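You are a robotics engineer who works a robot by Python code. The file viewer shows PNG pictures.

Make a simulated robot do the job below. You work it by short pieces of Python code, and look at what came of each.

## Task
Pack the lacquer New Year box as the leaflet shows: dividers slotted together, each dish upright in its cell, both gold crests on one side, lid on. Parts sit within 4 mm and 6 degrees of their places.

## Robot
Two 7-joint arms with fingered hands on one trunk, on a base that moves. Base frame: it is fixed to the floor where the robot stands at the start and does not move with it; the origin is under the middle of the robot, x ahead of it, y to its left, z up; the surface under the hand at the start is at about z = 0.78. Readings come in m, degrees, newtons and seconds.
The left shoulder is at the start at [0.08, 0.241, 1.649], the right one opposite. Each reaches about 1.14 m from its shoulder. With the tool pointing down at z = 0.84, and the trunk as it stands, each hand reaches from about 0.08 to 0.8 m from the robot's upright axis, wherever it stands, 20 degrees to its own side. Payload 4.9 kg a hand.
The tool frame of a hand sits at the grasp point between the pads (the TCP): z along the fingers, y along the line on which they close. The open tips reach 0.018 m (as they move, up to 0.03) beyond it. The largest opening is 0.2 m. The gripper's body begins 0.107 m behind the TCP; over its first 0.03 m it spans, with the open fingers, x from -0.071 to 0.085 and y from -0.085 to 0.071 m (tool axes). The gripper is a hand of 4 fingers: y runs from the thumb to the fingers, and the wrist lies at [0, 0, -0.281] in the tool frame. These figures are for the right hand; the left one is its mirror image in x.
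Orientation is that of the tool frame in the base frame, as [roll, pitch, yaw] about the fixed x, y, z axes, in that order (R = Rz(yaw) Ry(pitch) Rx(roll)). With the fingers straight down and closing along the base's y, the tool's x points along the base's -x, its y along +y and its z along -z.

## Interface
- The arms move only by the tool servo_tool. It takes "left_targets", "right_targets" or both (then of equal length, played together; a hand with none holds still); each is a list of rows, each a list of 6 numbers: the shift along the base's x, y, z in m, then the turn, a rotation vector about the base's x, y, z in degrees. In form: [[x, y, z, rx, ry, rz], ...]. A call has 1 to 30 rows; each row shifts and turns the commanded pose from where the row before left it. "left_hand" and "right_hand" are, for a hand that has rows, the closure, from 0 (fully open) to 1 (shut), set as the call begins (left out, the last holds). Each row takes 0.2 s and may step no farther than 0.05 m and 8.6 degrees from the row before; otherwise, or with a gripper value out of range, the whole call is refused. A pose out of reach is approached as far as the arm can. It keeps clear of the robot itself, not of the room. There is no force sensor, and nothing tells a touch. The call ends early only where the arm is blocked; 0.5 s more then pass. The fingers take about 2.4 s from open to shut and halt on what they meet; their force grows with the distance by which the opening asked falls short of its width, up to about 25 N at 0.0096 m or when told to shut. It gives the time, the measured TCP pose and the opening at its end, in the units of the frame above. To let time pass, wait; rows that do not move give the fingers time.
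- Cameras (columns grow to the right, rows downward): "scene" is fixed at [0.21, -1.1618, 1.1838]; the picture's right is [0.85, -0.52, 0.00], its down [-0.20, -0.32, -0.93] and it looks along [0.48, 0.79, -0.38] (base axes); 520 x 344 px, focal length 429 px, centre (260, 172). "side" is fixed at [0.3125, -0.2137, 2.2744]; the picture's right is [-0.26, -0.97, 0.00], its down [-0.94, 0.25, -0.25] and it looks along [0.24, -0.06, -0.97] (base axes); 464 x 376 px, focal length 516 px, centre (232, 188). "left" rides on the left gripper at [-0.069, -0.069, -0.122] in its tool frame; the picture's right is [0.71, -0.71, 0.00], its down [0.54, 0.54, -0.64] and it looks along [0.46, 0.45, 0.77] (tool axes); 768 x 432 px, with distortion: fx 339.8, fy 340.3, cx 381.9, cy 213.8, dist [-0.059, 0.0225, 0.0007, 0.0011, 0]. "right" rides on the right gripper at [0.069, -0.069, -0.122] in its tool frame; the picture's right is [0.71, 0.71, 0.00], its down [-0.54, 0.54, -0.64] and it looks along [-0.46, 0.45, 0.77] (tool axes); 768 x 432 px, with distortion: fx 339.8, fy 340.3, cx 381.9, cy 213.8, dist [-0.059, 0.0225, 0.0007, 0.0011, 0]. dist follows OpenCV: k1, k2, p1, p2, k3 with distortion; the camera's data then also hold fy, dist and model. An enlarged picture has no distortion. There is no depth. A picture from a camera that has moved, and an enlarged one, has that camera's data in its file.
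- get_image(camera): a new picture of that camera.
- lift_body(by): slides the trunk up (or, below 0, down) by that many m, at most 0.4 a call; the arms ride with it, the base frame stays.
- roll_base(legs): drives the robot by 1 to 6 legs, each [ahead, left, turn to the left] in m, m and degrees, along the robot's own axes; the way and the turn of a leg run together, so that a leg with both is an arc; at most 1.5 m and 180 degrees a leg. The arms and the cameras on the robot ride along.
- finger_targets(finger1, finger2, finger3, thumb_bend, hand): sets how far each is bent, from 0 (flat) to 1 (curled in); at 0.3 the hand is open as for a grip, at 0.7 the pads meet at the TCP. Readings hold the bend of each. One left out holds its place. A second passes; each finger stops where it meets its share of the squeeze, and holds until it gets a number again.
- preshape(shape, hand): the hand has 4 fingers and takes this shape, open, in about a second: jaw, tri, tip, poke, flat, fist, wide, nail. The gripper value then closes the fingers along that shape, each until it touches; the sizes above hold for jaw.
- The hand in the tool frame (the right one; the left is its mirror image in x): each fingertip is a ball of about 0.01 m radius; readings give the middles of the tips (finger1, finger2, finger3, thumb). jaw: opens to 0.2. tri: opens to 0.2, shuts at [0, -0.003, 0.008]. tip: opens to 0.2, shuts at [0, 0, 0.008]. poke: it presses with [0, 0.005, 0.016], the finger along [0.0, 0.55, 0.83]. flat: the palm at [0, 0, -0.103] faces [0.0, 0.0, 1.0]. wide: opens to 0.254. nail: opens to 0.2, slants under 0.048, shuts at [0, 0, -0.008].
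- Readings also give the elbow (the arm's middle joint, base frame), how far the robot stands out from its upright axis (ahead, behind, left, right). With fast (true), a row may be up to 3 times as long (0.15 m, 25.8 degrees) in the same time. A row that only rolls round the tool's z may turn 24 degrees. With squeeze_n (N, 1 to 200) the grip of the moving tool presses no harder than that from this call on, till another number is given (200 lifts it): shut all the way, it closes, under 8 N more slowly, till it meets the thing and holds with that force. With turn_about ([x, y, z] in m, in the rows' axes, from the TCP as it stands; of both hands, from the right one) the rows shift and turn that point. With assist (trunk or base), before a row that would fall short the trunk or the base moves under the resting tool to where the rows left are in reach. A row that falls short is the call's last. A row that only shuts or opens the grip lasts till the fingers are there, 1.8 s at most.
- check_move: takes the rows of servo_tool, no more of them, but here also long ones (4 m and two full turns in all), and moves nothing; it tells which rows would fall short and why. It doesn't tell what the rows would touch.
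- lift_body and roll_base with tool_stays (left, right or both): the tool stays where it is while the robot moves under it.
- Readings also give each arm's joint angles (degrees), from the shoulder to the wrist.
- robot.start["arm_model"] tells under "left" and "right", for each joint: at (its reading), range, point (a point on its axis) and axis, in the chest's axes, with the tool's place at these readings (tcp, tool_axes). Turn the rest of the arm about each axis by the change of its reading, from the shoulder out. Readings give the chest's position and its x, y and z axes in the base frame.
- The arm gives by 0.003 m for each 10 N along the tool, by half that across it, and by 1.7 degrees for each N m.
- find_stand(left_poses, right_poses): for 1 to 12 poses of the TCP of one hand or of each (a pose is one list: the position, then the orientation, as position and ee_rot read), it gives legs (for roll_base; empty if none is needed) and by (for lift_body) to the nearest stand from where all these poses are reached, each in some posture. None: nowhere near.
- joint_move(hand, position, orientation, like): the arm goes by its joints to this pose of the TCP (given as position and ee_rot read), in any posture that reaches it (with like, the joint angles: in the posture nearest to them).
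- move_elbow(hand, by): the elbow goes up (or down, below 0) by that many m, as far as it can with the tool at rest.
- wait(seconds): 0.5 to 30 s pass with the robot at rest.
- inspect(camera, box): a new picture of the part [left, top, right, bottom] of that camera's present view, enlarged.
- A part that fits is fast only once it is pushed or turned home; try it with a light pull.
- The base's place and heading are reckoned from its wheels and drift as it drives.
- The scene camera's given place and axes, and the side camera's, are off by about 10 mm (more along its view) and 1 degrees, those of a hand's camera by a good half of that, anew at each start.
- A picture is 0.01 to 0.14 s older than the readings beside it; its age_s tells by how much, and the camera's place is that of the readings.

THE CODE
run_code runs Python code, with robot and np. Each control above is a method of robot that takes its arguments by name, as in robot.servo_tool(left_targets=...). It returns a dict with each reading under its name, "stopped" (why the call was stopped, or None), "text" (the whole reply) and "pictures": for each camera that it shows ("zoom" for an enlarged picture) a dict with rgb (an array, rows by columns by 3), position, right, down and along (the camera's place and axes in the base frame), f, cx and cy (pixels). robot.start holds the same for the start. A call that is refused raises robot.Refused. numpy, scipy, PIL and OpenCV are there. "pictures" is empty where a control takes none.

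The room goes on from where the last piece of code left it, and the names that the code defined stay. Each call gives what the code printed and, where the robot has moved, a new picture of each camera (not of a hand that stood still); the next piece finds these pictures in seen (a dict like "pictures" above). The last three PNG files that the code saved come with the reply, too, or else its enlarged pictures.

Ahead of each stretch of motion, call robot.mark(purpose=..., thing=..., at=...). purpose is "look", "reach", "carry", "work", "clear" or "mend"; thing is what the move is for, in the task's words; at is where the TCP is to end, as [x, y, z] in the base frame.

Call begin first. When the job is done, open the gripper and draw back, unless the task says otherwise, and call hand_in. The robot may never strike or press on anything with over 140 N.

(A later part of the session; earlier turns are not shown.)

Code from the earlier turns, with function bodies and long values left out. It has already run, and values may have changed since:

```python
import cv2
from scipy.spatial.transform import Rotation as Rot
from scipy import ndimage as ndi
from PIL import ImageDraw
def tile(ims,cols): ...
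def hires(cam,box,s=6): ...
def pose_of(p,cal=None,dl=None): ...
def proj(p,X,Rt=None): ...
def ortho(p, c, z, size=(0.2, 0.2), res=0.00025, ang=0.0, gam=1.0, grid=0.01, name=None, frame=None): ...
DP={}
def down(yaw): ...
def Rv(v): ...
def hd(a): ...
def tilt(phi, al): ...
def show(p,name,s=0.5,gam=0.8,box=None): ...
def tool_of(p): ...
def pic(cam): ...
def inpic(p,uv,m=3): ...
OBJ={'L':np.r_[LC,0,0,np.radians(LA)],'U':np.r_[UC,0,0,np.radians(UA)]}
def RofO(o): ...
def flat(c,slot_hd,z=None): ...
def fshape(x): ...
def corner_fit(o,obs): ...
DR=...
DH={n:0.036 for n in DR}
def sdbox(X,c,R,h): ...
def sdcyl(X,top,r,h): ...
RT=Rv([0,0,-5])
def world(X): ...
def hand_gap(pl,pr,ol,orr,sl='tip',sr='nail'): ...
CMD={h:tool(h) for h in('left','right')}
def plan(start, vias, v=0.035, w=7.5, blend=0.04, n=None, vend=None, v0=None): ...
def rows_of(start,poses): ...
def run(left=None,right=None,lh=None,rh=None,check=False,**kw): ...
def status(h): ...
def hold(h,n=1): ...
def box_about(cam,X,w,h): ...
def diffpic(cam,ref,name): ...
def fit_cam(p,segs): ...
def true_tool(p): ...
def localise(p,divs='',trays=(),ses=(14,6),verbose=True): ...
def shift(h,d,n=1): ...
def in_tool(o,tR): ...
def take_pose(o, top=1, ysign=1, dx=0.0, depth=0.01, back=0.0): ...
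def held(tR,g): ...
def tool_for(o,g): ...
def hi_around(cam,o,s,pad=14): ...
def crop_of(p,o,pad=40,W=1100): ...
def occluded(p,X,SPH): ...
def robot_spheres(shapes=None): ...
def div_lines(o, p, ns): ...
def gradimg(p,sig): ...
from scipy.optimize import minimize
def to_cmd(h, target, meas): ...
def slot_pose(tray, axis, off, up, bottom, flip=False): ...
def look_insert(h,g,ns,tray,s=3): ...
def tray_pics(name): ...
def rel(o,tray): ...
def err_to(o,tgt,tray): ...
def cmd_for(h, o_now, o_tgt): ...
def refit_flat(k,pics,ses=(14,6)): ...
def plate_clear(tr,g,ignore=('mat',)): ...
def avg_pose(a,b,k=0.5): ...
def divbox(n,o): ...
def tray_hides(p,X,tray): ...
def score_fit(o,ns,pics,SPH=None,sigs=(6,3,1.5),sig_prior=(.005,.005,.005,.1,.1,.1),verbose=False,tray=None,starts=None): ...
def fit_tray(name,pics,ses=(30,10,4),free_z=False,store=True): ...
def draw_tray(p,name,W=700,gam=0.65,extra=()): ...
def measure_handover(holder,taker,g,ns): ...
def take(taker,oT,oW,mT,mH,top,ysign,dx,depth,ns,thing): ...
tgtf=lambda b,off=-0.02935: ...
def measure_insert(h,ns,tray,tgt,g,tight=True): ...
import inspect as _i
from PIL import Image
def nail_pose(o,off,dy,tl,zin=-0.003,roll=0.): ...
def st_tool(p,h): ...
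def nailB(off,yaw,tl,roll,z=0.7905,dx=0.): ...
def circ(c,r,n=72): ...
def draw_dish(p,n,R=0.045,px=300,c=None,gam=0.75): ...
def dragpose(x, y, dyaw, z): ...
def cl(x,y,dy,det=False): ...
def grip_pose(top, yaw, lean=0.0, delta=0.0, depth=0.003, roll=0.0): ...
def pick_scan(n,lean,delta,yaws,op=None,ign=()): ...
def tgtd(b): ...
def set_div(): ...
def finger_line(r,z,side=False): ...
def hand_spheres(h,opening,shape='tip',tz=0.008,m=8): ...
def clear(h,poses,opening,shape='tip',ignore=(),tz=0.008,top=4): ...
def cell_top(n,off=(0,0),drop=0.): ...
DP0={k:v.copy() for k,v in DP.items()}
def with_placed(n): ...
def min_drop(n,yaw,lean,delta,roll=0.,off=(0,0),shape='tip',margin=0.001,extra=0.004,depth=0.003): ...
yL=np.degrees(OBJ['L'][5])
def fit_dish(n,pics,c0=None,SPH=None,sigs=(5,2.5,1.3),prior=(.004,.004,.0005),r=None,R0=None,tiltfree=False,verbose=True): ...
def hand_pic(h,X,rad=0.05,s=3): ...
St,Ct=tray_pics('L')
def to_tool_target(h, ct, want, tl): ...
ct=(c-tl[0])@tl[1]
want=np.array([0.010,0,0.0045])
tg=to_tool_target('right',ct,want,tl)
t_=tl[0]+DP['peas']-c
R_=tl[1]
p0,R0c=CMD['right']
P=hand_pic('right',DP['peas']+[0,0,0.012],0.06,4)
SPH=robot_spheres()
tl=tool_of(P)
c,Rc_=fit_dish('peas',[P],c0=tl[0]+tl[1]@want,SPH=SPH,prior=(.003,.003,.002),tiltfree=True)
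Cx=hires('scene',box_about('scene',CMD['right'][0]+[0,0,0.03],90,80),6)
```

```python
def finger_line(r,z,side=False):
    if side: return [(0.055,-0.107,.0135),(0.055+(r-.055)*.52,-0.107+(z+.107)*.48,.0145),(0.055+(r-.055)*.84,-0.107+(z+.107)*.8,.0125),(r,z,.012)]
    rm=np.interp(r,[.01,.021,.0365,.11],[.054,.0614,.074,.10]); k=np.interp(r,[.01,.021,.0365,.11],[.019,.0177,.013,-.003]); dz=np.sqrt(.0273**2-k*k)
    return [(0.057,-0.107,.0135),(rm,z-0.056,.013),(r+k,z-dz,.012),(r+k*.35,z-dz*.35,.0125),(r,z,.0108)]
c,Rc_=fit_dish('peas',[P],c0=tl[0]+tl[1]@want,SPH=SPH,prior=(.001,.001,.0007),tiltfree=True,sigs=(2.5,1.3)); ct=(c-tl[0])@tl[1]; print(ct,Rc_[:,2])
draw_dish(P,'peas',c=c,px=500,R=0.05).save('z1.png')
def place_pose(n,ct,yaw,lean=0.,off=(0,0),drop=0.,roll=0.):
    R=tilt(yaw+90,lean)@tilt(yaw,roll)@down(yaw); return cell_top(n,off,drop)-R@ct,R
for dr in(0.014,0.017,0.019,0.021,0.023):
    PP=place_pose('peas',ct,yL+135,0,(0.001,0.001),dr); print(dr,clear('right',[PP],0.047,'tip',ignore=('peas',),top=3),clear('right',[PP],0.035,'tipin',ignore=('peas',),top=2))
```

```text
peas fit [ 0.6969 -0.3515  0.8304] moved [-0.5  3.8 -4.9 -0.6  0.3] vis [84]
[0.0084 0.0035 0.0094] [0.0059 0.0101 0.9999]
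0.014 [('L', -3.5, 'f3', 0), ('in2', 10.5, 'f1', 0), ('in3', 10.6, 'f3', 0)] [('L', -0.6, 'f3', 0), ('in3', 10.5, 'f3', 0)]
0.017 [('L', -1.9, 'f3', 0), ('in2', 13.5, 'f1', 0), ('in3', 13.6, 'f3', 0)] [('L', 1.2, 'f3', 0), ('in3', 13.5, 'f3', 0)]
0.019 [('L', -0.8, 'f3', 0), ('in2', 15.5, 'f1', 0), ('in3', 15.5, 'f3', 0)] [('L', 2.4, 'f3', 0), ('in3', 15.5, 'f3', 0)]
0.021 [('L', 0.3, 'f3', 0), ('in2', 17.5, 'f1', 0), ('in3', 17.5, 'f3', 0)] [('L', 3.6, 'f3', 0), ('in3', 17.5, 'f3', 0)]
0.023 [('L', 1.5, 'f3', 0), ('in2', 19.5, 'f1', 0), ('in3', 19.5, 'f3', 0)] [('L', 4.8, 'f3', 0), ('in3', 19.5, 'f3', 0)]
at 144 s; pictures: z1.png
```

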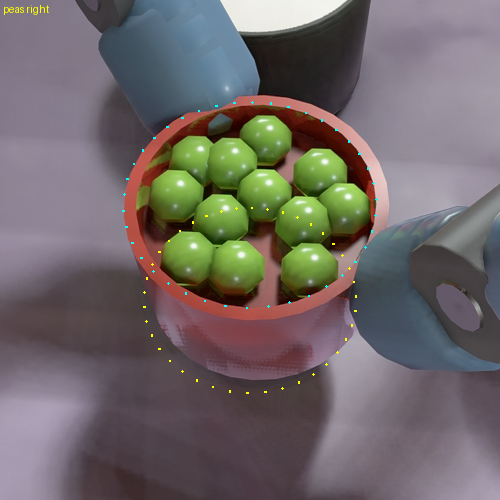

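```python
RIN={'peas':[0.0208],'beans':[0.0208],'chest':[0.0208],'roe':[0.0208]}
def fit_dish(n,pics,c0=None,SPH=None,sigs=(4,2,1.2),prior=(.003,.003,.0005),r=None,R0=None,tiltfree=False,verbose=True):
    c0=DP[n].copy() if c0 is None else np.array(c0,float); rs=[r or DR[n]]+RIN.get(n,[]); R0=np.eye(3) if R0 is None else R0
    a=np.linspace(0,2*np.pi,90,endpoint=False); U=np.c_[np.cos(a),np.sin(a),0*a]
    vis=[]
    for p in pics:
        X=c0+rs[0]*U@R0.T; ok=inpic(p,proj(p,X),8)
        if SPH is not None: ok&=~occluded(p,X+[0,0,0.004],SPH)
        vis.append(ok)
    def pose(d): return c0+d[:3]*1e-3,(Rv([d[3],d[4],0])@R0 if tiltfree else R0)
    d=np.zeros(5)
    for sg in sigs:
        G=[]
        for p in pics:
            k='_g%.1f'%sg
            if k not in p:
                A=cv2.GaussianBlur(np.sqrt(p['rgb'].astype(np.float32)/255)*255,(0,0),sg); p[k]=(cv2.Sobel(A,cv2.CV_32F,1,0)/8,cv2.Sobel(A,cv2.CV_32F,0,1)/8)
            G.append(p[k])
        def f(d):
            c,R=pose(d); s=0
            for p,ok,(gx,gy) in zip(pics,vis,G):
                if ok.sum()<5: continue
                for rr in rs:
                    uv=proj(p,c+rr*U@R.T); t=np.roll(uv,-1,0)-np.roll(uv,1,0); nn=np.c_[t[:,1],-t[:,0]]/np.linalg.norm(t,axis=1)[:,None]
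                    q=[uv[ok,1]-.5,uv[ok,0]-.5]
                    g=np.stack([ndi.map_coordinates(gx[...,k],q,order=1)*nn[ok,0]+ndi.map_coordinates(gy[...,k],q,order=1)*nn[ok,1] for k in range(3)],1)
                    s+=np.sqrt(np.linalg.norm(g,axis=1)*sg+1).sum()
            return -s+0.5*((d[:3]*1e-3/np.array(prior))**2).sum()+0.5*((d[3:]/(4. if tiltfree else .1))**2).sum()
        sim=np.vstack([d,d+np.diag([1,1,.5,1,1])*sg*0.25])
        d=minimize(f,d,method='Nelder-Mead',options=dict(initial_simplex=sim,xatol=0.02,fatol=1e-3,maxiter=500)).x
    c,R=pose(d)
    if verbose: print(n,'fit',c.round(4),'moved',d.round(1),'vis',[int(v.sum()) for v in vis])
    return (c,R) if tiltfree else c
c,Rc_=fit_dish('peas',[P],c0=tl[0]+tl[1]@want,SPH=SPH,prior=(.001,.001,.001),tiltfree=True); ct=(c-tl[0])@tl[1]; print(ct,Rc_[:,2])
draw_dish(P,'peas',c=c,px=500,R=0.05).save('z1.png')
for dr in(0.014,0.017,0.019,0.021,0.023):
    PP=place_pose('peas',ct,yL+135,0,(0.001,0.001),dr); print(dr,clear('right',[PP],0.047,'tip',ignore=('peas',),top=2),clear('right',[PP],0.035,'tipin',ignore=('peas',),top=2))
```

```text
peas fit [ 0.6973 -0.3541  0.835 ] moved [-0.1  1.2 -0.2 -1.2 -3.1] vis [90]
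[0.0095 0.0011 0.0047] [-0.0535  0.0209  0.9983]
0.014 [('L', -3.5, 'f3', 0), ('in2', 5.8, 'f1', 0)] [('L', -0.4, 'f3', 0), ('in3', 5.8, 'f3', 0)]
0.017 [('L', -2.4, 'f3', 0), ('in2', 8.8, 'f1', 0)] [('L', 0.9, 'f3', 0), ('in3', 8.8, 'f3', 0)]
0.019 [('L', -1.3, 'f3', 0), ('in2', 10.8, 'f1', 0)] [('L', 1.7, 'f3', 0), ('in3', 10.8, 'f3', 0)]
0.021 [('L', -0.2, 'f3', 0), ('in2', 12.8, 'f1', 0)] [('L', 2.7, 'f3', 0), ('in3', 12.8, 'f3', 0)]
0.023 [('L', 0.9, 'f3', 0), ('in2', 14.8, 'f1', 0)] [('L', 3.9, 'f3', 0), ('in3', 14.8, 'f3', 0)]
at 144 s; pictures: z1.png
```

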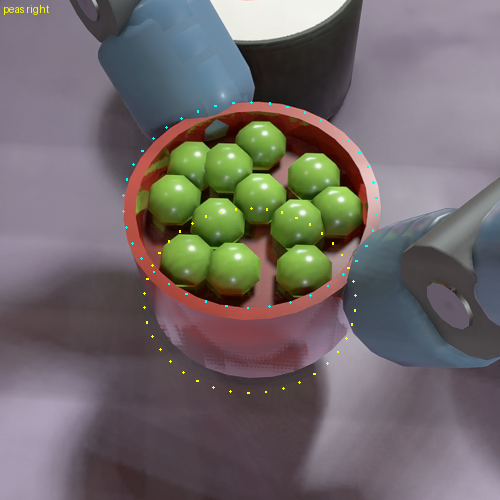

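```python
def polar(p,c,R=np.eye(3),r0=0.015,r1=0.03,name=None):
    a=np.linspace(0,2*np.pi,900); rr=np.linspace(r1,r0,150)
    X=c+(rr[:,None,None]*np.c_[np.cos(a),np.sin(a),0*a][None])@R.T
    uv=proj(p,X.reshape(-1,3)).reshape(150,900,2).astype(np.float32)-.5
    im=Image.fromarray(cv2.remap(p['rgb'],uv[...,0],uv[...,1],cv2.INTER_CUBIC)); d=ImageDraw.Draw(im)
    for r_ in(0.023,0.0208):
        y=(r1-r_)/(r1-r0)*149
        for x in range(0,900,12): d.point([x,y],fill=(0,255,255)); d.point([x+1,y],fill=(0,255,255))
    return im
res=[]
for dz in(-0.002,0,0.002,0.004):
    d_=(tl[0]+tl[1]@want-pose_of(P)[1]); d_/=abs(d_[2])
    c1,R1_=fit_dish('peas',[P],c0=tl[0]+tl[1]@want-d_*dz,SPH=SPH,prior=(.002,.002,.002),tiltfree=True,sigs=(3,1.5)); res.append((c1,R1_)); print((c1-tl[0])@tl[1],R1_[:,2]@tl[1])
tile([polar(P,*r_) for r_ in res]+[polar(P,tl[0]+tl[1]@want)],1).save('z1.png')
```

```text
peas fit [ 0.6973 -0.3541  0.8351] moved [-0.3 -0.3  1.8 -1.2 -3. ] vis [88]
[0.0095 0.001  0.0047] [ 0.0292  0.0457 -0.9985]
peas fit [ 0.6972 -0.3542  0.8351] moved [-0.1  1.1 -0.1 -1.3 -3.1] vis [90]
[0.0095 0.001  0.0046] [ 0.0299  0.0469 -0.9984]
peas fit [ 0.6972 -0.3562  0.836 ] moved [ 0.1  0.6 -1.3  2.8 -2.5] vis [90]
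[ 0.0106 -0.0007  0.0038] [ 0.0583 -0.0198 -0.9981]
peas fit [ 0.6972 -0.3562  0.836 ] moved [ 0.3  2.  -3.3  2.9 -2.4] vis [90]
[ 0.0106 -0.0007  0.0038] [ 0.0583 -0.0202 -0.9981]
at 144 s; pictures: z1.png
```

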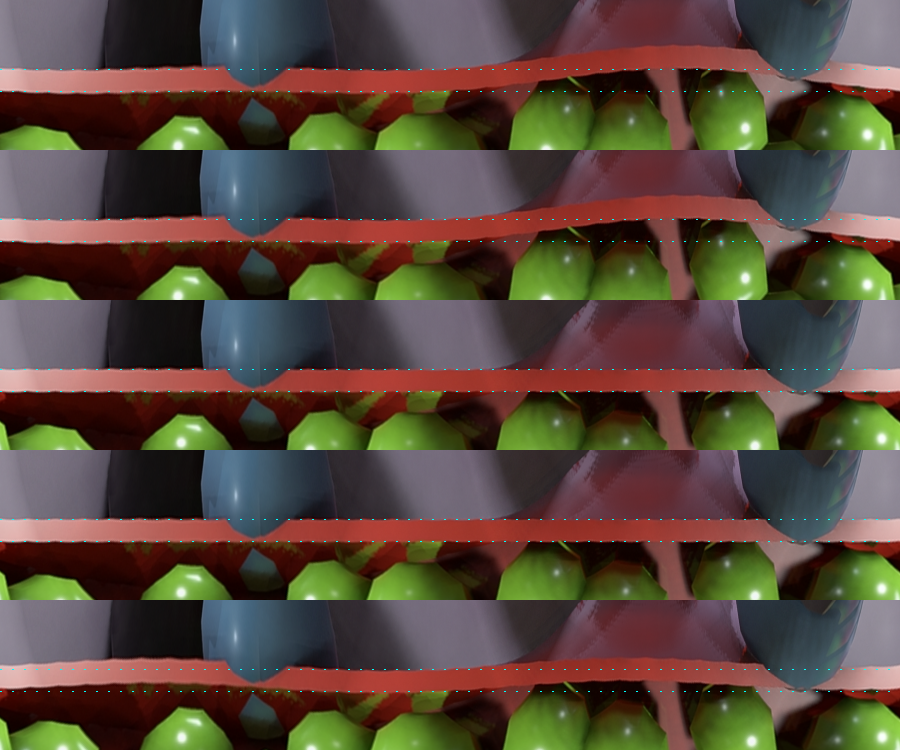

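```python
ct=(res[2][0]-tl[0])@tl[1]; upt=res[2][1][:,2]@tl[1]
src=_i.getsource(fit_dish).replace("def fit_dish(","def fit_dish1(").replace("return (c,R) if tiltfree else c","return c,R,f(d)")
exec(src)
def fit_held(n,P,ct,upt=None,SPH=None,extra=(),tiltfree=True,spread=0.002,tl=None):
    tl=tl or true_tool(P); c0=tl[0]+tl[1]@ct; d_=c0-pose_of(P)[1]; d_/=abs(d_[2]); R0=np.eye(3)
    if upt is not None: u=tl[1]@upt; R0=Rot.from_rotvec(np.cross([0,0,1.],u)).as_matrix()
    out=[fit_dish1(n,[P]+list(extra),c0=c0+d_*dz,SPH=SPH,prior=(.003,.003,.003),R0=R0,tiltfree=tiltfree,sigs=(3,1.5),verbose=False) for dz in(0,spread,-spread)]
    c,R,s=min(out,key=lambda a:a[2]); ct=(c-tl[0])@tl[1]; print(n,'in tool',(ct*1000).round(1),'up',(R[:,2]@tl[1]).round(3),'scores',[round(o[2]) for o in out])
    return c,R,ct,R[:,2]@tl[1]
def cell_err(n,c,R=np.eye(3),tray='L',tgt=None):
    RL=RofO(OBJ[tray]); t=cell_top(n) if tgt is None else tgt; b=c-R[:,2]*DH[n]
    print(n,'top off',((c-t)@RL*1000).round(1),'bottom off',((b-t+[0,0,DH[n]])@RL*1000).round(1))
PP=place_pose('peas',ct,yL+135,0,(0.001,0.001),0.027)
p0,R0c=CMD['right']
tr=plan(CMD['right'],[(np.r_[p0[:2],0.905],R0c),(np.r_[PP[0][:2],0.905],PP[1]),(PP[0]-[0,0,0.0015],PP[1])],v=0.04,w=7,blend=0.02)
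def dish_clear(n,tr,ct,ign=()):
    X=np.vstack([circ(ct+[0,0,z],DR[n],16) for z in(0,DH[n]/2,DH[n])]); XX=np.vstack([X@R.T+p for p,R in tr])
    return sorted([(round(float(v.min())*1000,1),k,int(v.argmin()//len(X))) for k,v in world(XX).items() if k not in(n,'mat')+tuple(ign)])[:3]
print(len(tr),clear('right',tr,0.035,'tipin',ignore=('peas',)),dish_clear('peas',tr,ct))
run(right=tr)
P=hires('right',[110,0,660,400],3); SPH=robot_spheres(); tl=localise(P,trays=['L'],ses=(20,8,4))
c,Rc_,ct,upt=fit_held('peas',P,ct,upt,SPH); cell_err('peas',c,Rc_)
draw_tray(P,'L',W=900).save('z1.png'); polar(P,c,Rc_).save('z2.png')
show(hires('scene',box_about('scene',c,80,60),6),'z3.png',1.8,0.7)
```

```text
13 [('L', 5.7, 'f1', 12), ('in2', 16.4, 'f1', 12), ('in3', 16.4, 'f3', 12), ('in4', 18.7, 'f2', 12)] [(4.1, 'in2', 12), (4.1, 'in3', 12), (7.0, 'L', 10)]
right t=147.1 [ 0.5293 -0.1361  0.8589] err mm [-1.4 -0.8  0.9] deg [ 0.3   0.17 -0.05] open 0.0397 q [-28.5, -4.3, -6.0, 103.0, -0.3, -98.5, -88.3] chest z 1.5684
   tips [[0.1154, -0.0004, 0.0062], [0.0011, 0.0277, 0.0074], [-0.1152, -0.0003, 0.0055], [-0.0001, -0.0267, 0.0067]] [0.26, 0.63, 0.26, 0.62]
dl [-0.7  0.5 -0.6] [-0.11 -0.02 -0.01] n 3 res 0.14 0.3
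peas in tool [11.1 -0.2  4. ] up [ 0.065 -0.005 -0.998] scores [-981, -991, -989]
peas top off [-1.6 -0.  25.4] bottom off [-0.2  1.8 25.5]
at 147 s; pictures: scene, right, side, z1.png, z2.png, z3.png
```

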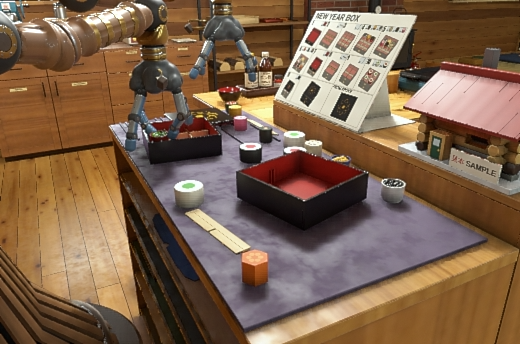

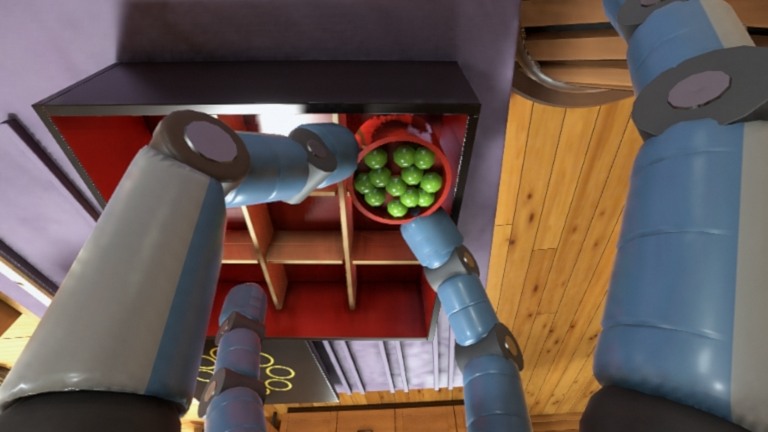

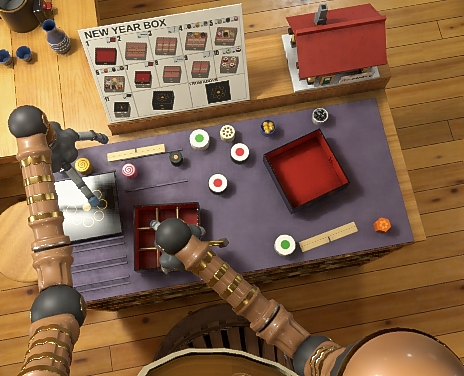

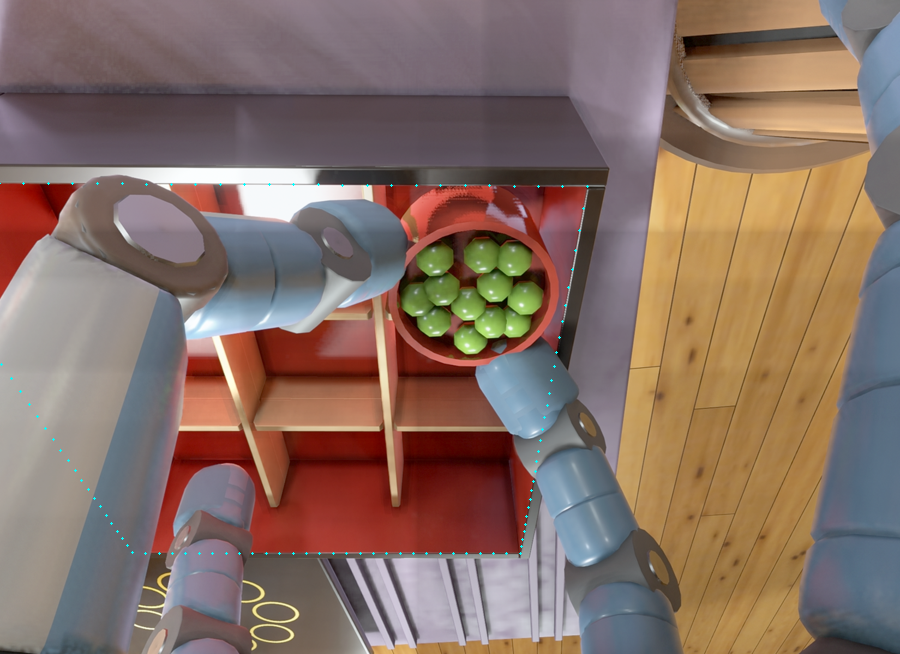

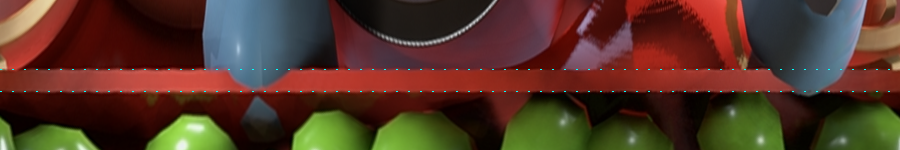

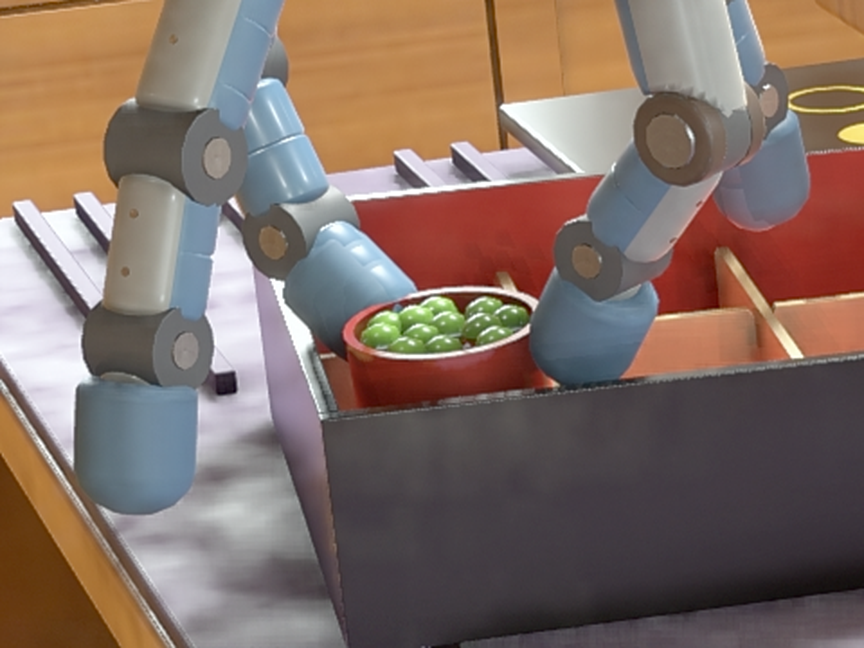

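```python
def final_cmd(h,n,c,Rc_,tl,off,drop,tgt=None):
    mid=c-Rc_[:,2]*DH[n]*0.55; t=(cell_top(n,off,drop) if tgt is None else tgt)-[0,0,DH[n]*0.55]; d=t-mid
    return (CMD[h][0]+d,CMD[h][1]),(tl[0]+d,tl[1])
for dr in(0.014,0.016,0.018,0.020,0.022):
    cm,tp=final_cmd('right','peas',c,Rc_,tl,(0.0012,0.0012),dr); print(dr,clear('right',[tp],0.046,'tip',ignore=('peas',),top=2),clear('right',[tp],0.035,'tipin',ignore=('peas',),top=2))
cm,tp=final_cmd('right','peas',c,Rc_,tl,(0.0012,0.0012),0.0195)
run(right=plan(CMD['right'],[cm],v=0.006,vend=0.002))
run(right=hold('right'),rh=0.77)
P=hires('right',[110,0,660,400],3); SPH=robot_spheres(); St,Ct=tray_pics('L'); fit_tray('L',[St,Ct]); set_div(); tl=localise(P,trays=['L'],ses=(20,8,4))
def fit_placed(n,pics,SPH,c0=None,tray='L',tgt=None):
    c0=(cell_top(n) if tgt is None else tgt) if c0 is None else c0
    out=[fit_dish1(n,pics,c0=c0+np.r_[d,0],SPH=SPH,prior=(.004,.004,.0005),sigs=(4,2,1.2),verbose=False) for d in((0,0),(.002,0),(-.002,0),(0,.002),(0,-.002))]
    c,R,s=min(out,key=lambda a:a[2]); cell_err(n,c,tray=tray,tgt=tgt); return c
c=fit_placed('peas',[P],SPH)
draw_tray(P,'L',W=900).save('z1.png'); polar(P,c).save('z2.png')
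```

```text
0.014 [('L', -2.5, 'f3', 0), ('in3', 4.9, 'f3', 0)] [('L', 0.3, 'f3', 0), ('in3', 4.9, 'f3', 0)]
0.016 [('L', -1.7, 'f3', 0), ('in3', 6.9, 'f3', 0)] [('L', 1.2, 'f3', 0), ('in3', 6.9, 'f3', 0)]
0.018 [('L', -1.0, 'f3', 0), ('in3', 8.9, 'f3', 0)] [('L', 2.0, 'f3', 0), ('in3', 8.9, 'f3', 0)]
0.02 [('L', -0.0, 'f3', 0), ('in3', 10.9, 'f3', 0)] [('L', 2.8, 'f3', 0), ('in3', 10.9, 'f3', 0)]
0.022 [('L', 1.1, 'f3', 0), ('in3', 12.9, 'f3', 0)] [('L', 3.8, 'f3', 0), ('in3', 12.9, 'f3', 0)]
right t=147.8 [ 0.5336 -0.1366  0.854 ] err mm [ 0.9 -1.1  2. ] deg [0.24 0.17 0.11] open 0.0397 q [-28.4, -4.0, -5.9, 101.9, -0.2, -97.8, -88.6] chest z 1.5684
   tips [[0.1154, -0.0004, 0.0062], [0.0011, 0.0277, 0.0074], [-0.1152, -0.0003, 0.0055], [-0.0001, -0.0267, 0.0067]] [0.26, 0.63, 0.26, 0.62]
right t=149.1 [ 0.5334 -0.1366  0.8544] err mm [ 0.7 -1.1  2.4] deg [0.25 0.13 0.1 ] open 0.0454 q [-28.4, -4.0, -5.9, 102.0, -0.2, -97.8, -88.6] chest z 1.5684
   tips [[0.1435, 0.0004, -0.0112], [-0.0006, 0.0323, 0.0078], [-0.1424, 0.0011, -0.0092], [0.0, -0.0321, 0.008]] [0.0, 0.61, 0.0, 0.61]
tray L [ 0.5911 -0.0971  0.8457] moved mm [0.03 0.02 0.  ] deg -0.0 [('si+x', 0.4), ('si-y', 0.5), ('si-x', 0.5), ('si+y', 0.3), ('sc+x', 0.4), ('sc-y', 0.5), ('sc-x', 0.8), ('sc+y', 0.5)]
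dl [-2.   0.7 -0.6] [-0.14 -0.02 -0.13] n 3 res 0.18 0.3
peas top off [ 3.4  1.6 -0.9] bottom off [ 3.4  1.6 -0.9]
at 149 s; pictures: scene, right, side, z1.png, z2.png
```

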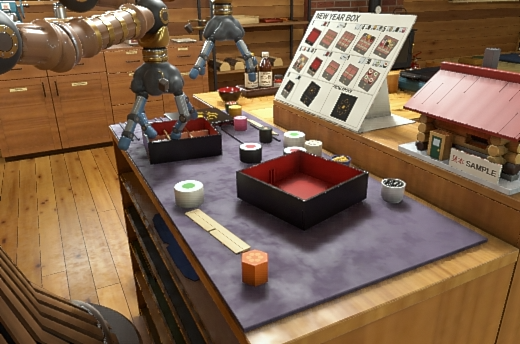

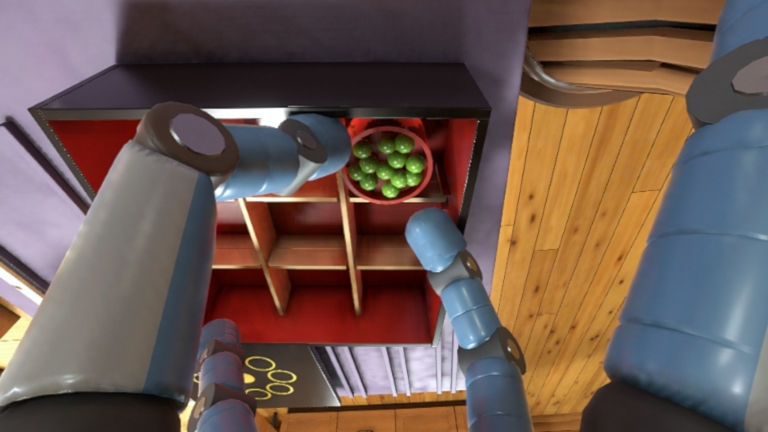

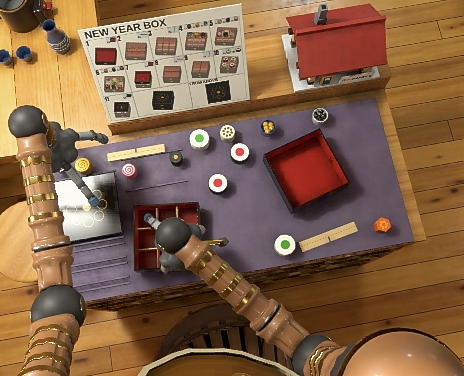

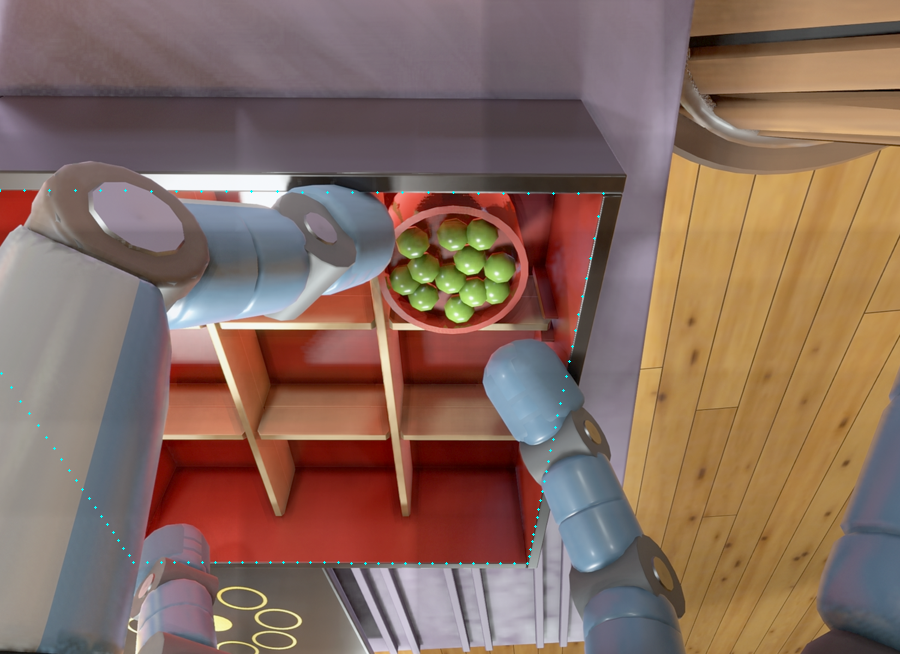

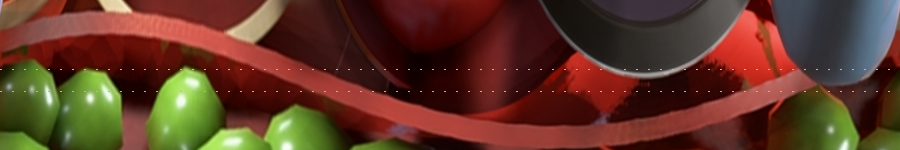

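```python
Cx=hires('scene',box_about('scene',cell_top('peas'),80,60),6)
for dz in(0,0.002,0.004):
    c1,R1_,s=fit_dish1('peas',[P],c0=c+0.0055*hd(44)+(pose_of(P)[1]-c)/(pose_of(P)[1]-c)[2]*dz,SPH=SPH,prior=(.004,.004,.004),sigs=(4,2,1.2),tiltfree=True); cell_err('peas',c1,R1_); print(s,R1_[:,2])
tile([polar(P,c1,R1_)],1).save('z2.png'); draw_dish(Cx,'peas',c=c1,px=700,R=0.06).save('z1.png')
```

```text
peas fit [ 0.5288 -0.1379  0.8285] moved [ 0.2 -0.3  0.7 -0.1 -0. ] vis [81]
peas top off [ 6.7  5.9 -0.3] bottom off [ 6.7  5.9 -0.3]
-991.9628091791759 [-0.0002  0.0013  1.    ]
peas fit [ 0.5288 -0.1379  0.8285] moved [ 0.3  0.9 -1.3 -0.1 -0. ] vis [80]
peas top off [ 6.7  5.9 -0.3] bottom off [ 6.7  5.9 -0.3]
-984.778330693727 [-0.      0.0013  1.    ]
peas fit [ 0.5288 -0.1379  0.8285] moved [ 0.5  2.2 -3.3 -0.1 -0. ] vis [80]
peas top off [ 6.7  5.9 -0.3] bottom off [ 6.7  5.9 -0.3]
-984.354514660639 [-0.0002  0.0012  1.    ]
at 149 s; pictures: z2.png, z1.png
```

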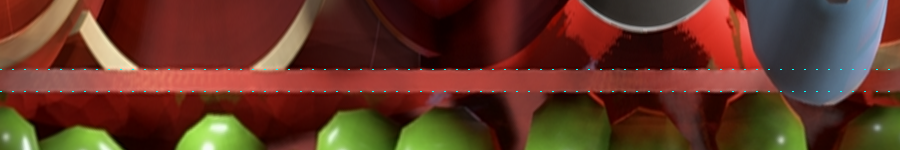

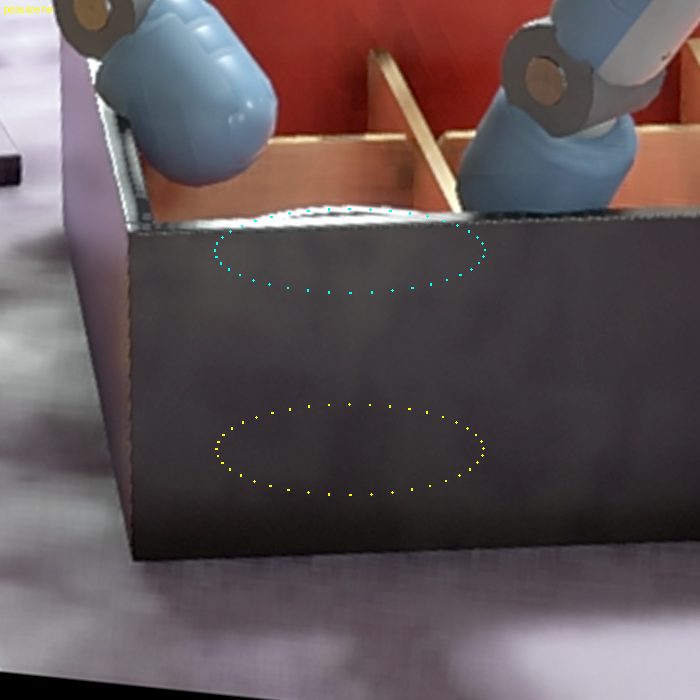

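```python
DP['peas']=c1.copy()
def nudge_plan(n,c,target,yaw,a=0.015,zb=0.8342,gap=0.004):
    # V of two fingertips behind the dish, pushes it from c to target; returns start and end tool poses (true frame)
    R=down(yaw); u=(target-c); u[2]=0; L_=np.linalg.norm(u); n_=hd(yaw+90); n_=n_*np.sign(n_@u)
    rho=DR[n]+np.sqrt(0.01**2-max(0,zb-c[2])**2); back=np.sqrt(rho**2-a*a)
    e=np.r_[(target-n_*back)[:2],zb+0.008]; s=np.r_[(c-n_*(back+gap))[:2],zb+0.008]
    return (s,R),(e,R)
tgt_=cell_top('peas',(0.0003,0.0003))
Ns,Ne=nudge_plan('peas',c1,tgt_,yL+135)
dz=tl[0]-CMD['right'][0]; print(dz)
tr=plan((tl[0],CMD['right'][1]),[(Ns[0]+[0,0,0.009],Ns[1]),Ns,Ne],v=0.009,blend=0.004,vend=0.0015)
print(len(tr),[p.round(4).tolist() for p,R in tr])
print(clear('right',tr,0.010,'tip',top=5),clear('right',tr[:4],0.010,'tip',top=3),clear('right',tr[:2],0.046,'tip',top=3))
```

```text
[-0.0011 -0.0007  0.0015]
6 [[0.538, -0.1321, 0.8529], [0.5451, -0.1275, 0.8522], [0.5522, -0.1229, 0.8515], [0.555, -0.121, 0.8448], [0.5488, -0.1247, 0.8422], [0.5443, -0.1272, 0.8422]]
[('peas', -5.0, 'f3', 5), ('in2', 0.6, 'f1', 5), ('in3', 0.6, 'f3', 5), ('L', 8.0, 'f2', 3), ('in4', 30.0, 'f2', 5)] [('peas', 3.5, 'f3', 3), ('in2', 5.0, 'f1', 3), ('in3', 5.4, 'f3', 3)] [('L', 4.9, 'f3', 0), ('peas', 9.4, 'f1', 0), ('in2', 11.9, 'f1', 0)]
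at 149 s; pictures: none, as the robot has not moved
```

```python
robot.mark(purpose='work',thing='peas',at=Ne[0].tolist())
trc=plan(CMD['right'],[(Ns[0]+[0,0,0.009]-dz,Ns[1]),(Ns[0]-dz,Ns[1]),(Ne[0]-dz,Ne[1])],v=0.008,blend=0.003,vend=0.001)
run(right=trc,rh=0.95)
P=hires('right',[110,0,660,400],3); SPH=robot_spheres(); St,Ct=tray_pics('L'); fit_tray('L',[St,Ct]); set_div(); tl=localise(P,trays=['L'],ses=(20,8,4)); print((tl[0]-Ne[0])*1000)
def fit_placed(n,pics,SPH,c0=None,tray='L',tgt=None,span=0.004):
    c0=(cell_top(n) if tgt is None else tgt) if c0 is None else c0
    out=[fit_dish1(n,pics,c0=c0+[dx,dy,0],SPH=SPH,prior=(.004,.004,.0005),sigs=(5,2,1.2),verbose=False) for dx in(-span,0,span) for dy in(-span,0,span)]
    c,R,s=min(out,key=lambda a:a[2]); cell_err(n,c,tray=tray,tgt=tgt); return c
c=fit_placed('peas',[P],SPH,span=0.003)
draw_tray(P,'L',W=900).save('z1.png'); polar(P,c).save('z2.png')
```

```text
right t=151.0 [ 0.5448 -0.1276  0.843 ] err mm [-0.5 -1.1  2.3] deg [0.27 0.16 0.04] open 0.0126 q [-28.4, -2.1, -6.1, 98.4, 0.0, -96.1, -88.3] chest z 1.5685
   tips [[0.1356, -0.0003, -0.0052], [-0.0003, 0.0046, 0.0023], [-0.1356, -0.0004, -0.0049], [0.0005, -0.0101, 0.0038]] [0.12, 0.73, 0.12, 0.68]
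tray L [ 0.5912 -0.0971  0.8457] moved mm [ 0.05  0.02 -0.01] deg 0.02 [('si+x', 0.3), ('si-y', 0.4), ('si-x', 0.7), ('si+y', 0.2), ('sc+x', 0.5), ('sc-y', 0.2), ('sc-x', 0.3), ('sc+y', 0.6)]
dl [-0.8  0.8 -1. ] [-0.14 -0.05 -0.04] n 3 res 0.15 0.3
[-0.1253  0.1248 -0.4165]
peas top off [ 0.2  3.5 -0.3] bottom off [ 0.2  3.5 -0.3]
at 151 s; pictures: scene, right, side, z1.png, z2.png
```

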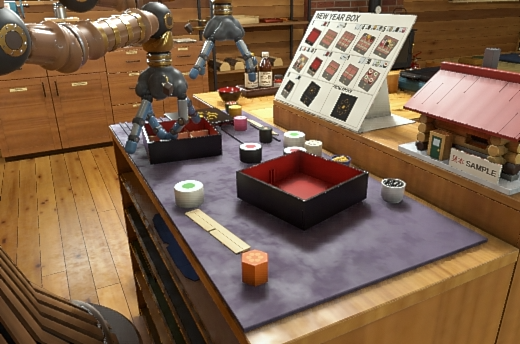

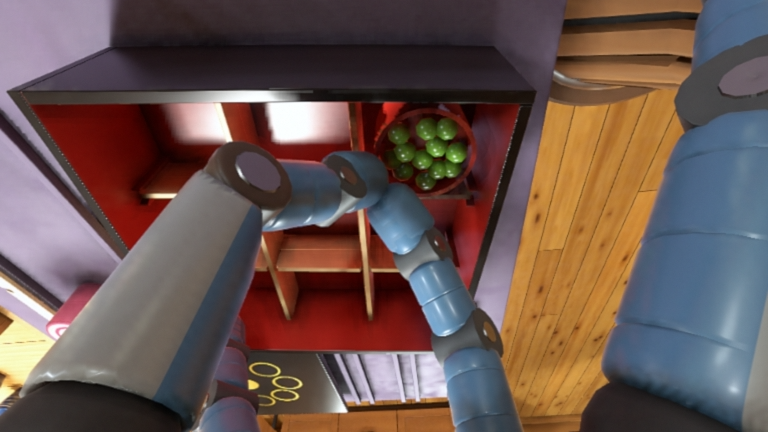

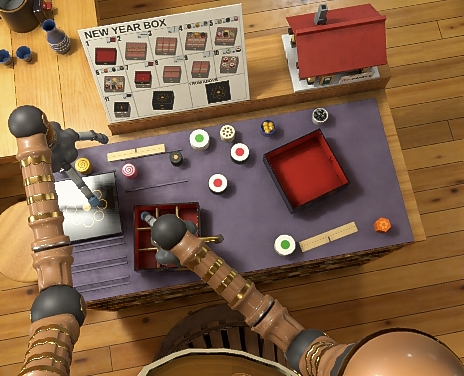

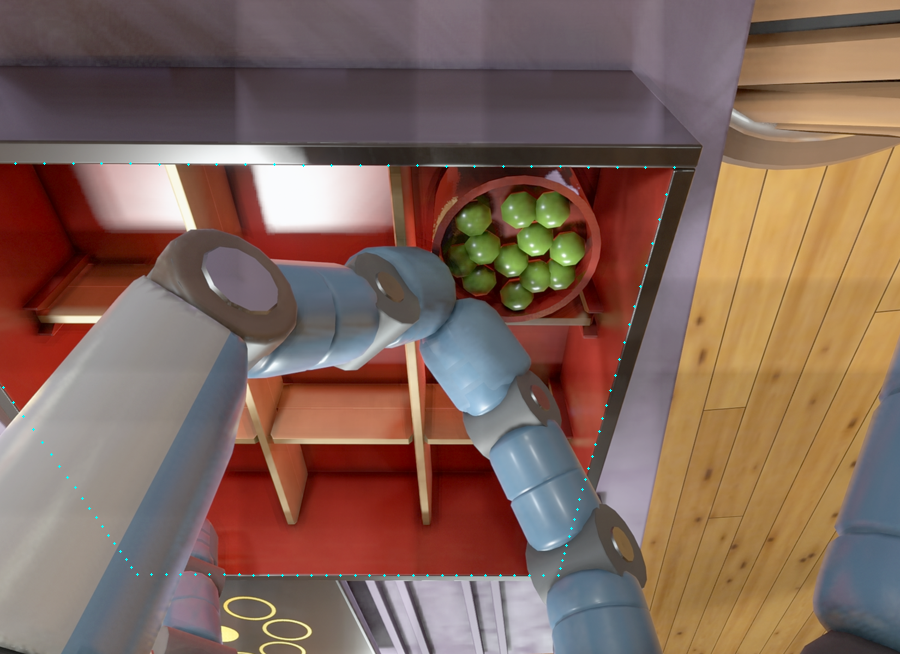

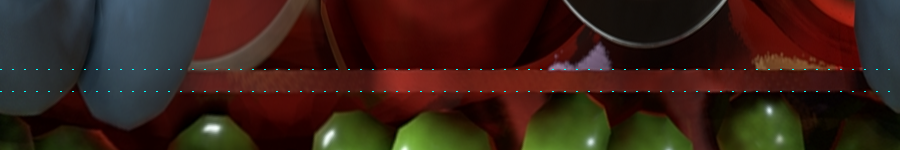

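```python
DP['peas']=c.copy(); dz=tl[0]-CMD['right'][0]
def poke_plan(n,c,bearing,dist,yaw,ball=-1,zb=0.834,gap=0.003):
    # one ball of the shut pinch (ball=-1 thumb, +1 finger2) stands at 'bearing' (base frame) from the dish and pushes it by dist
    R=down(yaw); rho=DR[n]+np.sqrt(0.01**2-max(0,zb-c[2])**2); b=hd(bearing); o=-R[:,1]*ball*0.007
    s=np.r_[(c+b*(rho+gap)+o)[:2],zb+0.008]; e=np.r_[(c+b*(rho-dist)+o)[:2],zb+0.008]; return (s,R),(e,R)
Ns,Ne=poke_plan('peas',c,yL+75,0.0036,yL+135)
tr=plan((tl[0],CMD['right'][1]),[(tl[0]+[0.002,0.003,0.005],Ns[1]),(Ns[0]+[0,0,0.005],Ns[1]),Ns,Ne],v=0.006,blend=0.002,vend=0.001)
print(len(tr),[p.round(4).tolist() for p,R in tr]); print(clear('right',tr,-0.006,'tipin',top=5))
trc=[(p-dz,R) for p,R in tr]
run(right=trc,rh=1.0)
P=hires('right',[110,0,660,400],3); SPH=robot_spheres(); St,Ct=tray_pics('L'); fit_tray('L',[St,Ct]); set_div(); tl=localise(P,trays=['L'],ses=(20,8,4)); print((tl[0]-Ne[0])*1000)
c=fit_placed('peas',[P],SPH,span=0.002)
draw_tray(P,'L',W=900).save('z1.png'); polar(P,c).save('z2.png')
```

```text
8 [[0.5458, -0.1245, 0.8459], [0.5438, -0.12, 0.8468], [0.5412, -0.1154, 0.8469], [0.5386, -0.1108, 0.8469], [0.536, -0.1062, 0.847], [0.5338, -0.1025, 0.8452], [0.5326, -0.105, 0.842], [0.5308, -0.1084, 0.842]]
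[('peas', -3.5, 'f3', 7), ('in2', 0.4, 'f3', 7), ('in4', 2.7, 'f2', 6), ('L', 3.2, 'f1', 7), ('in3', 4.5, 'f3', 0)]
right t=153.1 [ 0.5325 -0.1092  0.8426] err mm [ 0.5 -1.4  1.7] deg [ 0.35  0.14 -0.08] open 0.0003 q [-29.6, -2.1, -7.7, 98.5, -0.1, -96.2, -85.5] chest z 1.5685
   tips [[0.1242, 0.0, 0.0041], [0.0003, 0.0061, 0.0088], [-0.1157, -0.0001, 0.0059], [0.0009, -0.0064, 0.0075]] [0.19, 0.71, 0.26, 0.7]
tray L [ 0.5911 -0.0971  0.8457] moved mm [-0.05 -0.05 -0.  ] deg 0.01 [('si+x', 0.4), ('si-y', 0.3), ('si-x', 0.4), ('si+y', 0.3), ('sc+x', 0.3), ('sc-y', 0.5), ('sc-x', 0.2), ('sc+y', 0.6)]
dl [-1.6  0.3 -0.1] [-0.08 -0.07  0.09] n 3 res 0.2 0.3
[ 0.106  -0.684   0.4037]
peas top off [-0.3  0.  -0.6] bottom off [-0.3  0.  -0.6]
at 153 s; pictures: scene, right, side, z1.png, z2.png
```

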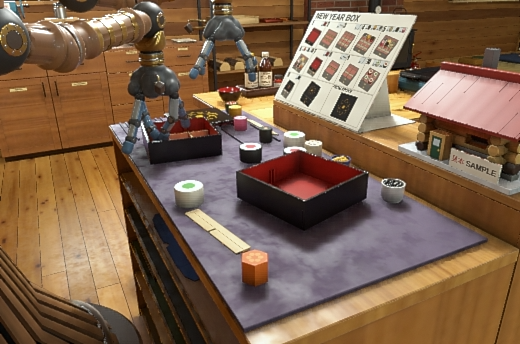

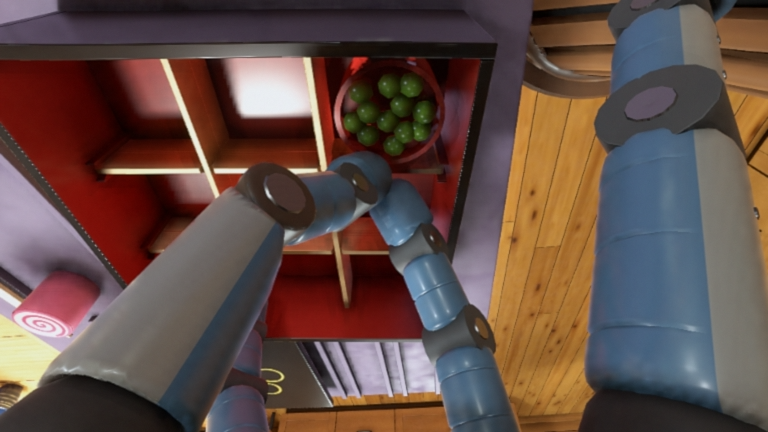

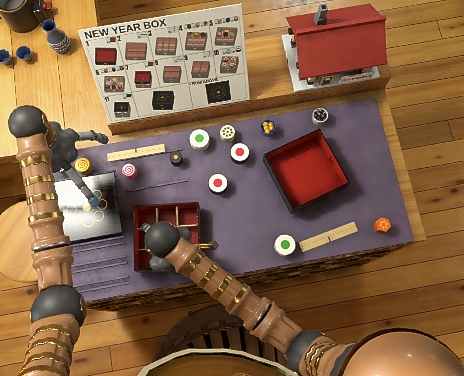

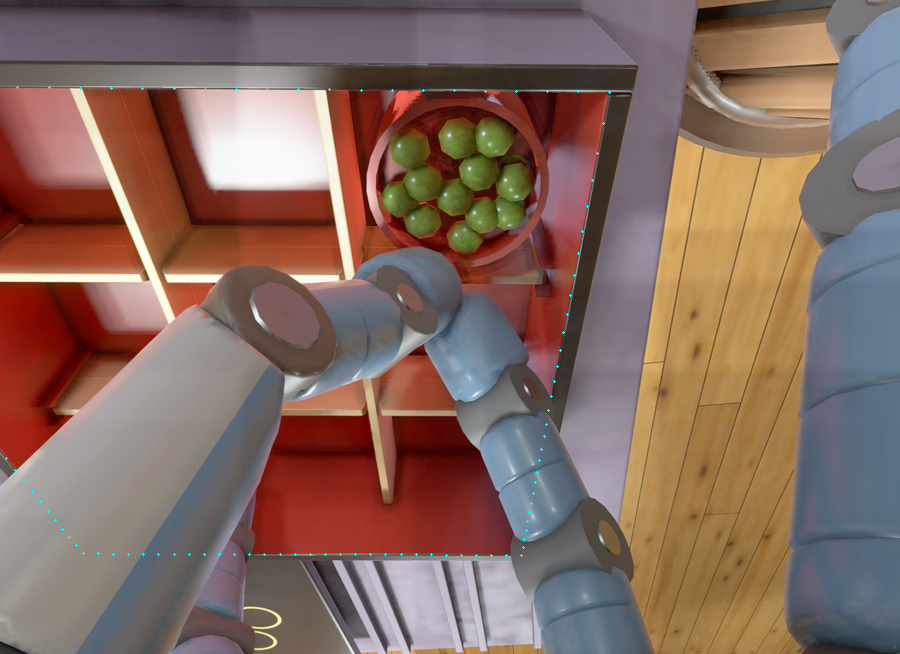

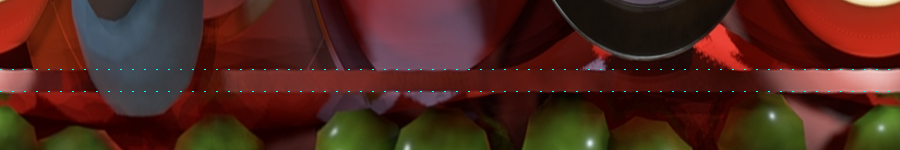

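```python
DP['peas']=DP0['peas']=c.copy(); PLACED={'peas':c.copy()}
Sh=hires('side',[275,0,400,135],6); Ch=hires('scene',[370,50,520,215],6)
def mark_pts(p,pts,name,s=1.0,gam=0.8,lines=()):
    im=Image.fromarray((255*(p['rgb']/255.)**gam).astype(np.uint8)); d=ImageDraw.Draw(im)
    for X in pts:
        u,v=proj(p,np.array(X))[0]; d.ellipse([u-2,v-2,u+2,v+2],fill=(0,255,255))
    im=im.resize((int(im.width*s),int(im.height*s)),Image.LANCZOS)
    if name: im.save(name)
    return im
pts=[np.array([0.905,-0.571,0.953])+RT@[0,-y,0] for y in np.arange(0,0.27,0.02)]+[np.array([0.957+0.0875*y,y,0.86]) for y in np.arange(-0.85,-0.45,0.02)]
mark_pts(Sh,pts,'z1.png',1.2); mark_pts(Ch,pts,'z2.png',1.0)
```

```text
at 153 s; pictures: z1.png, z2.png
```

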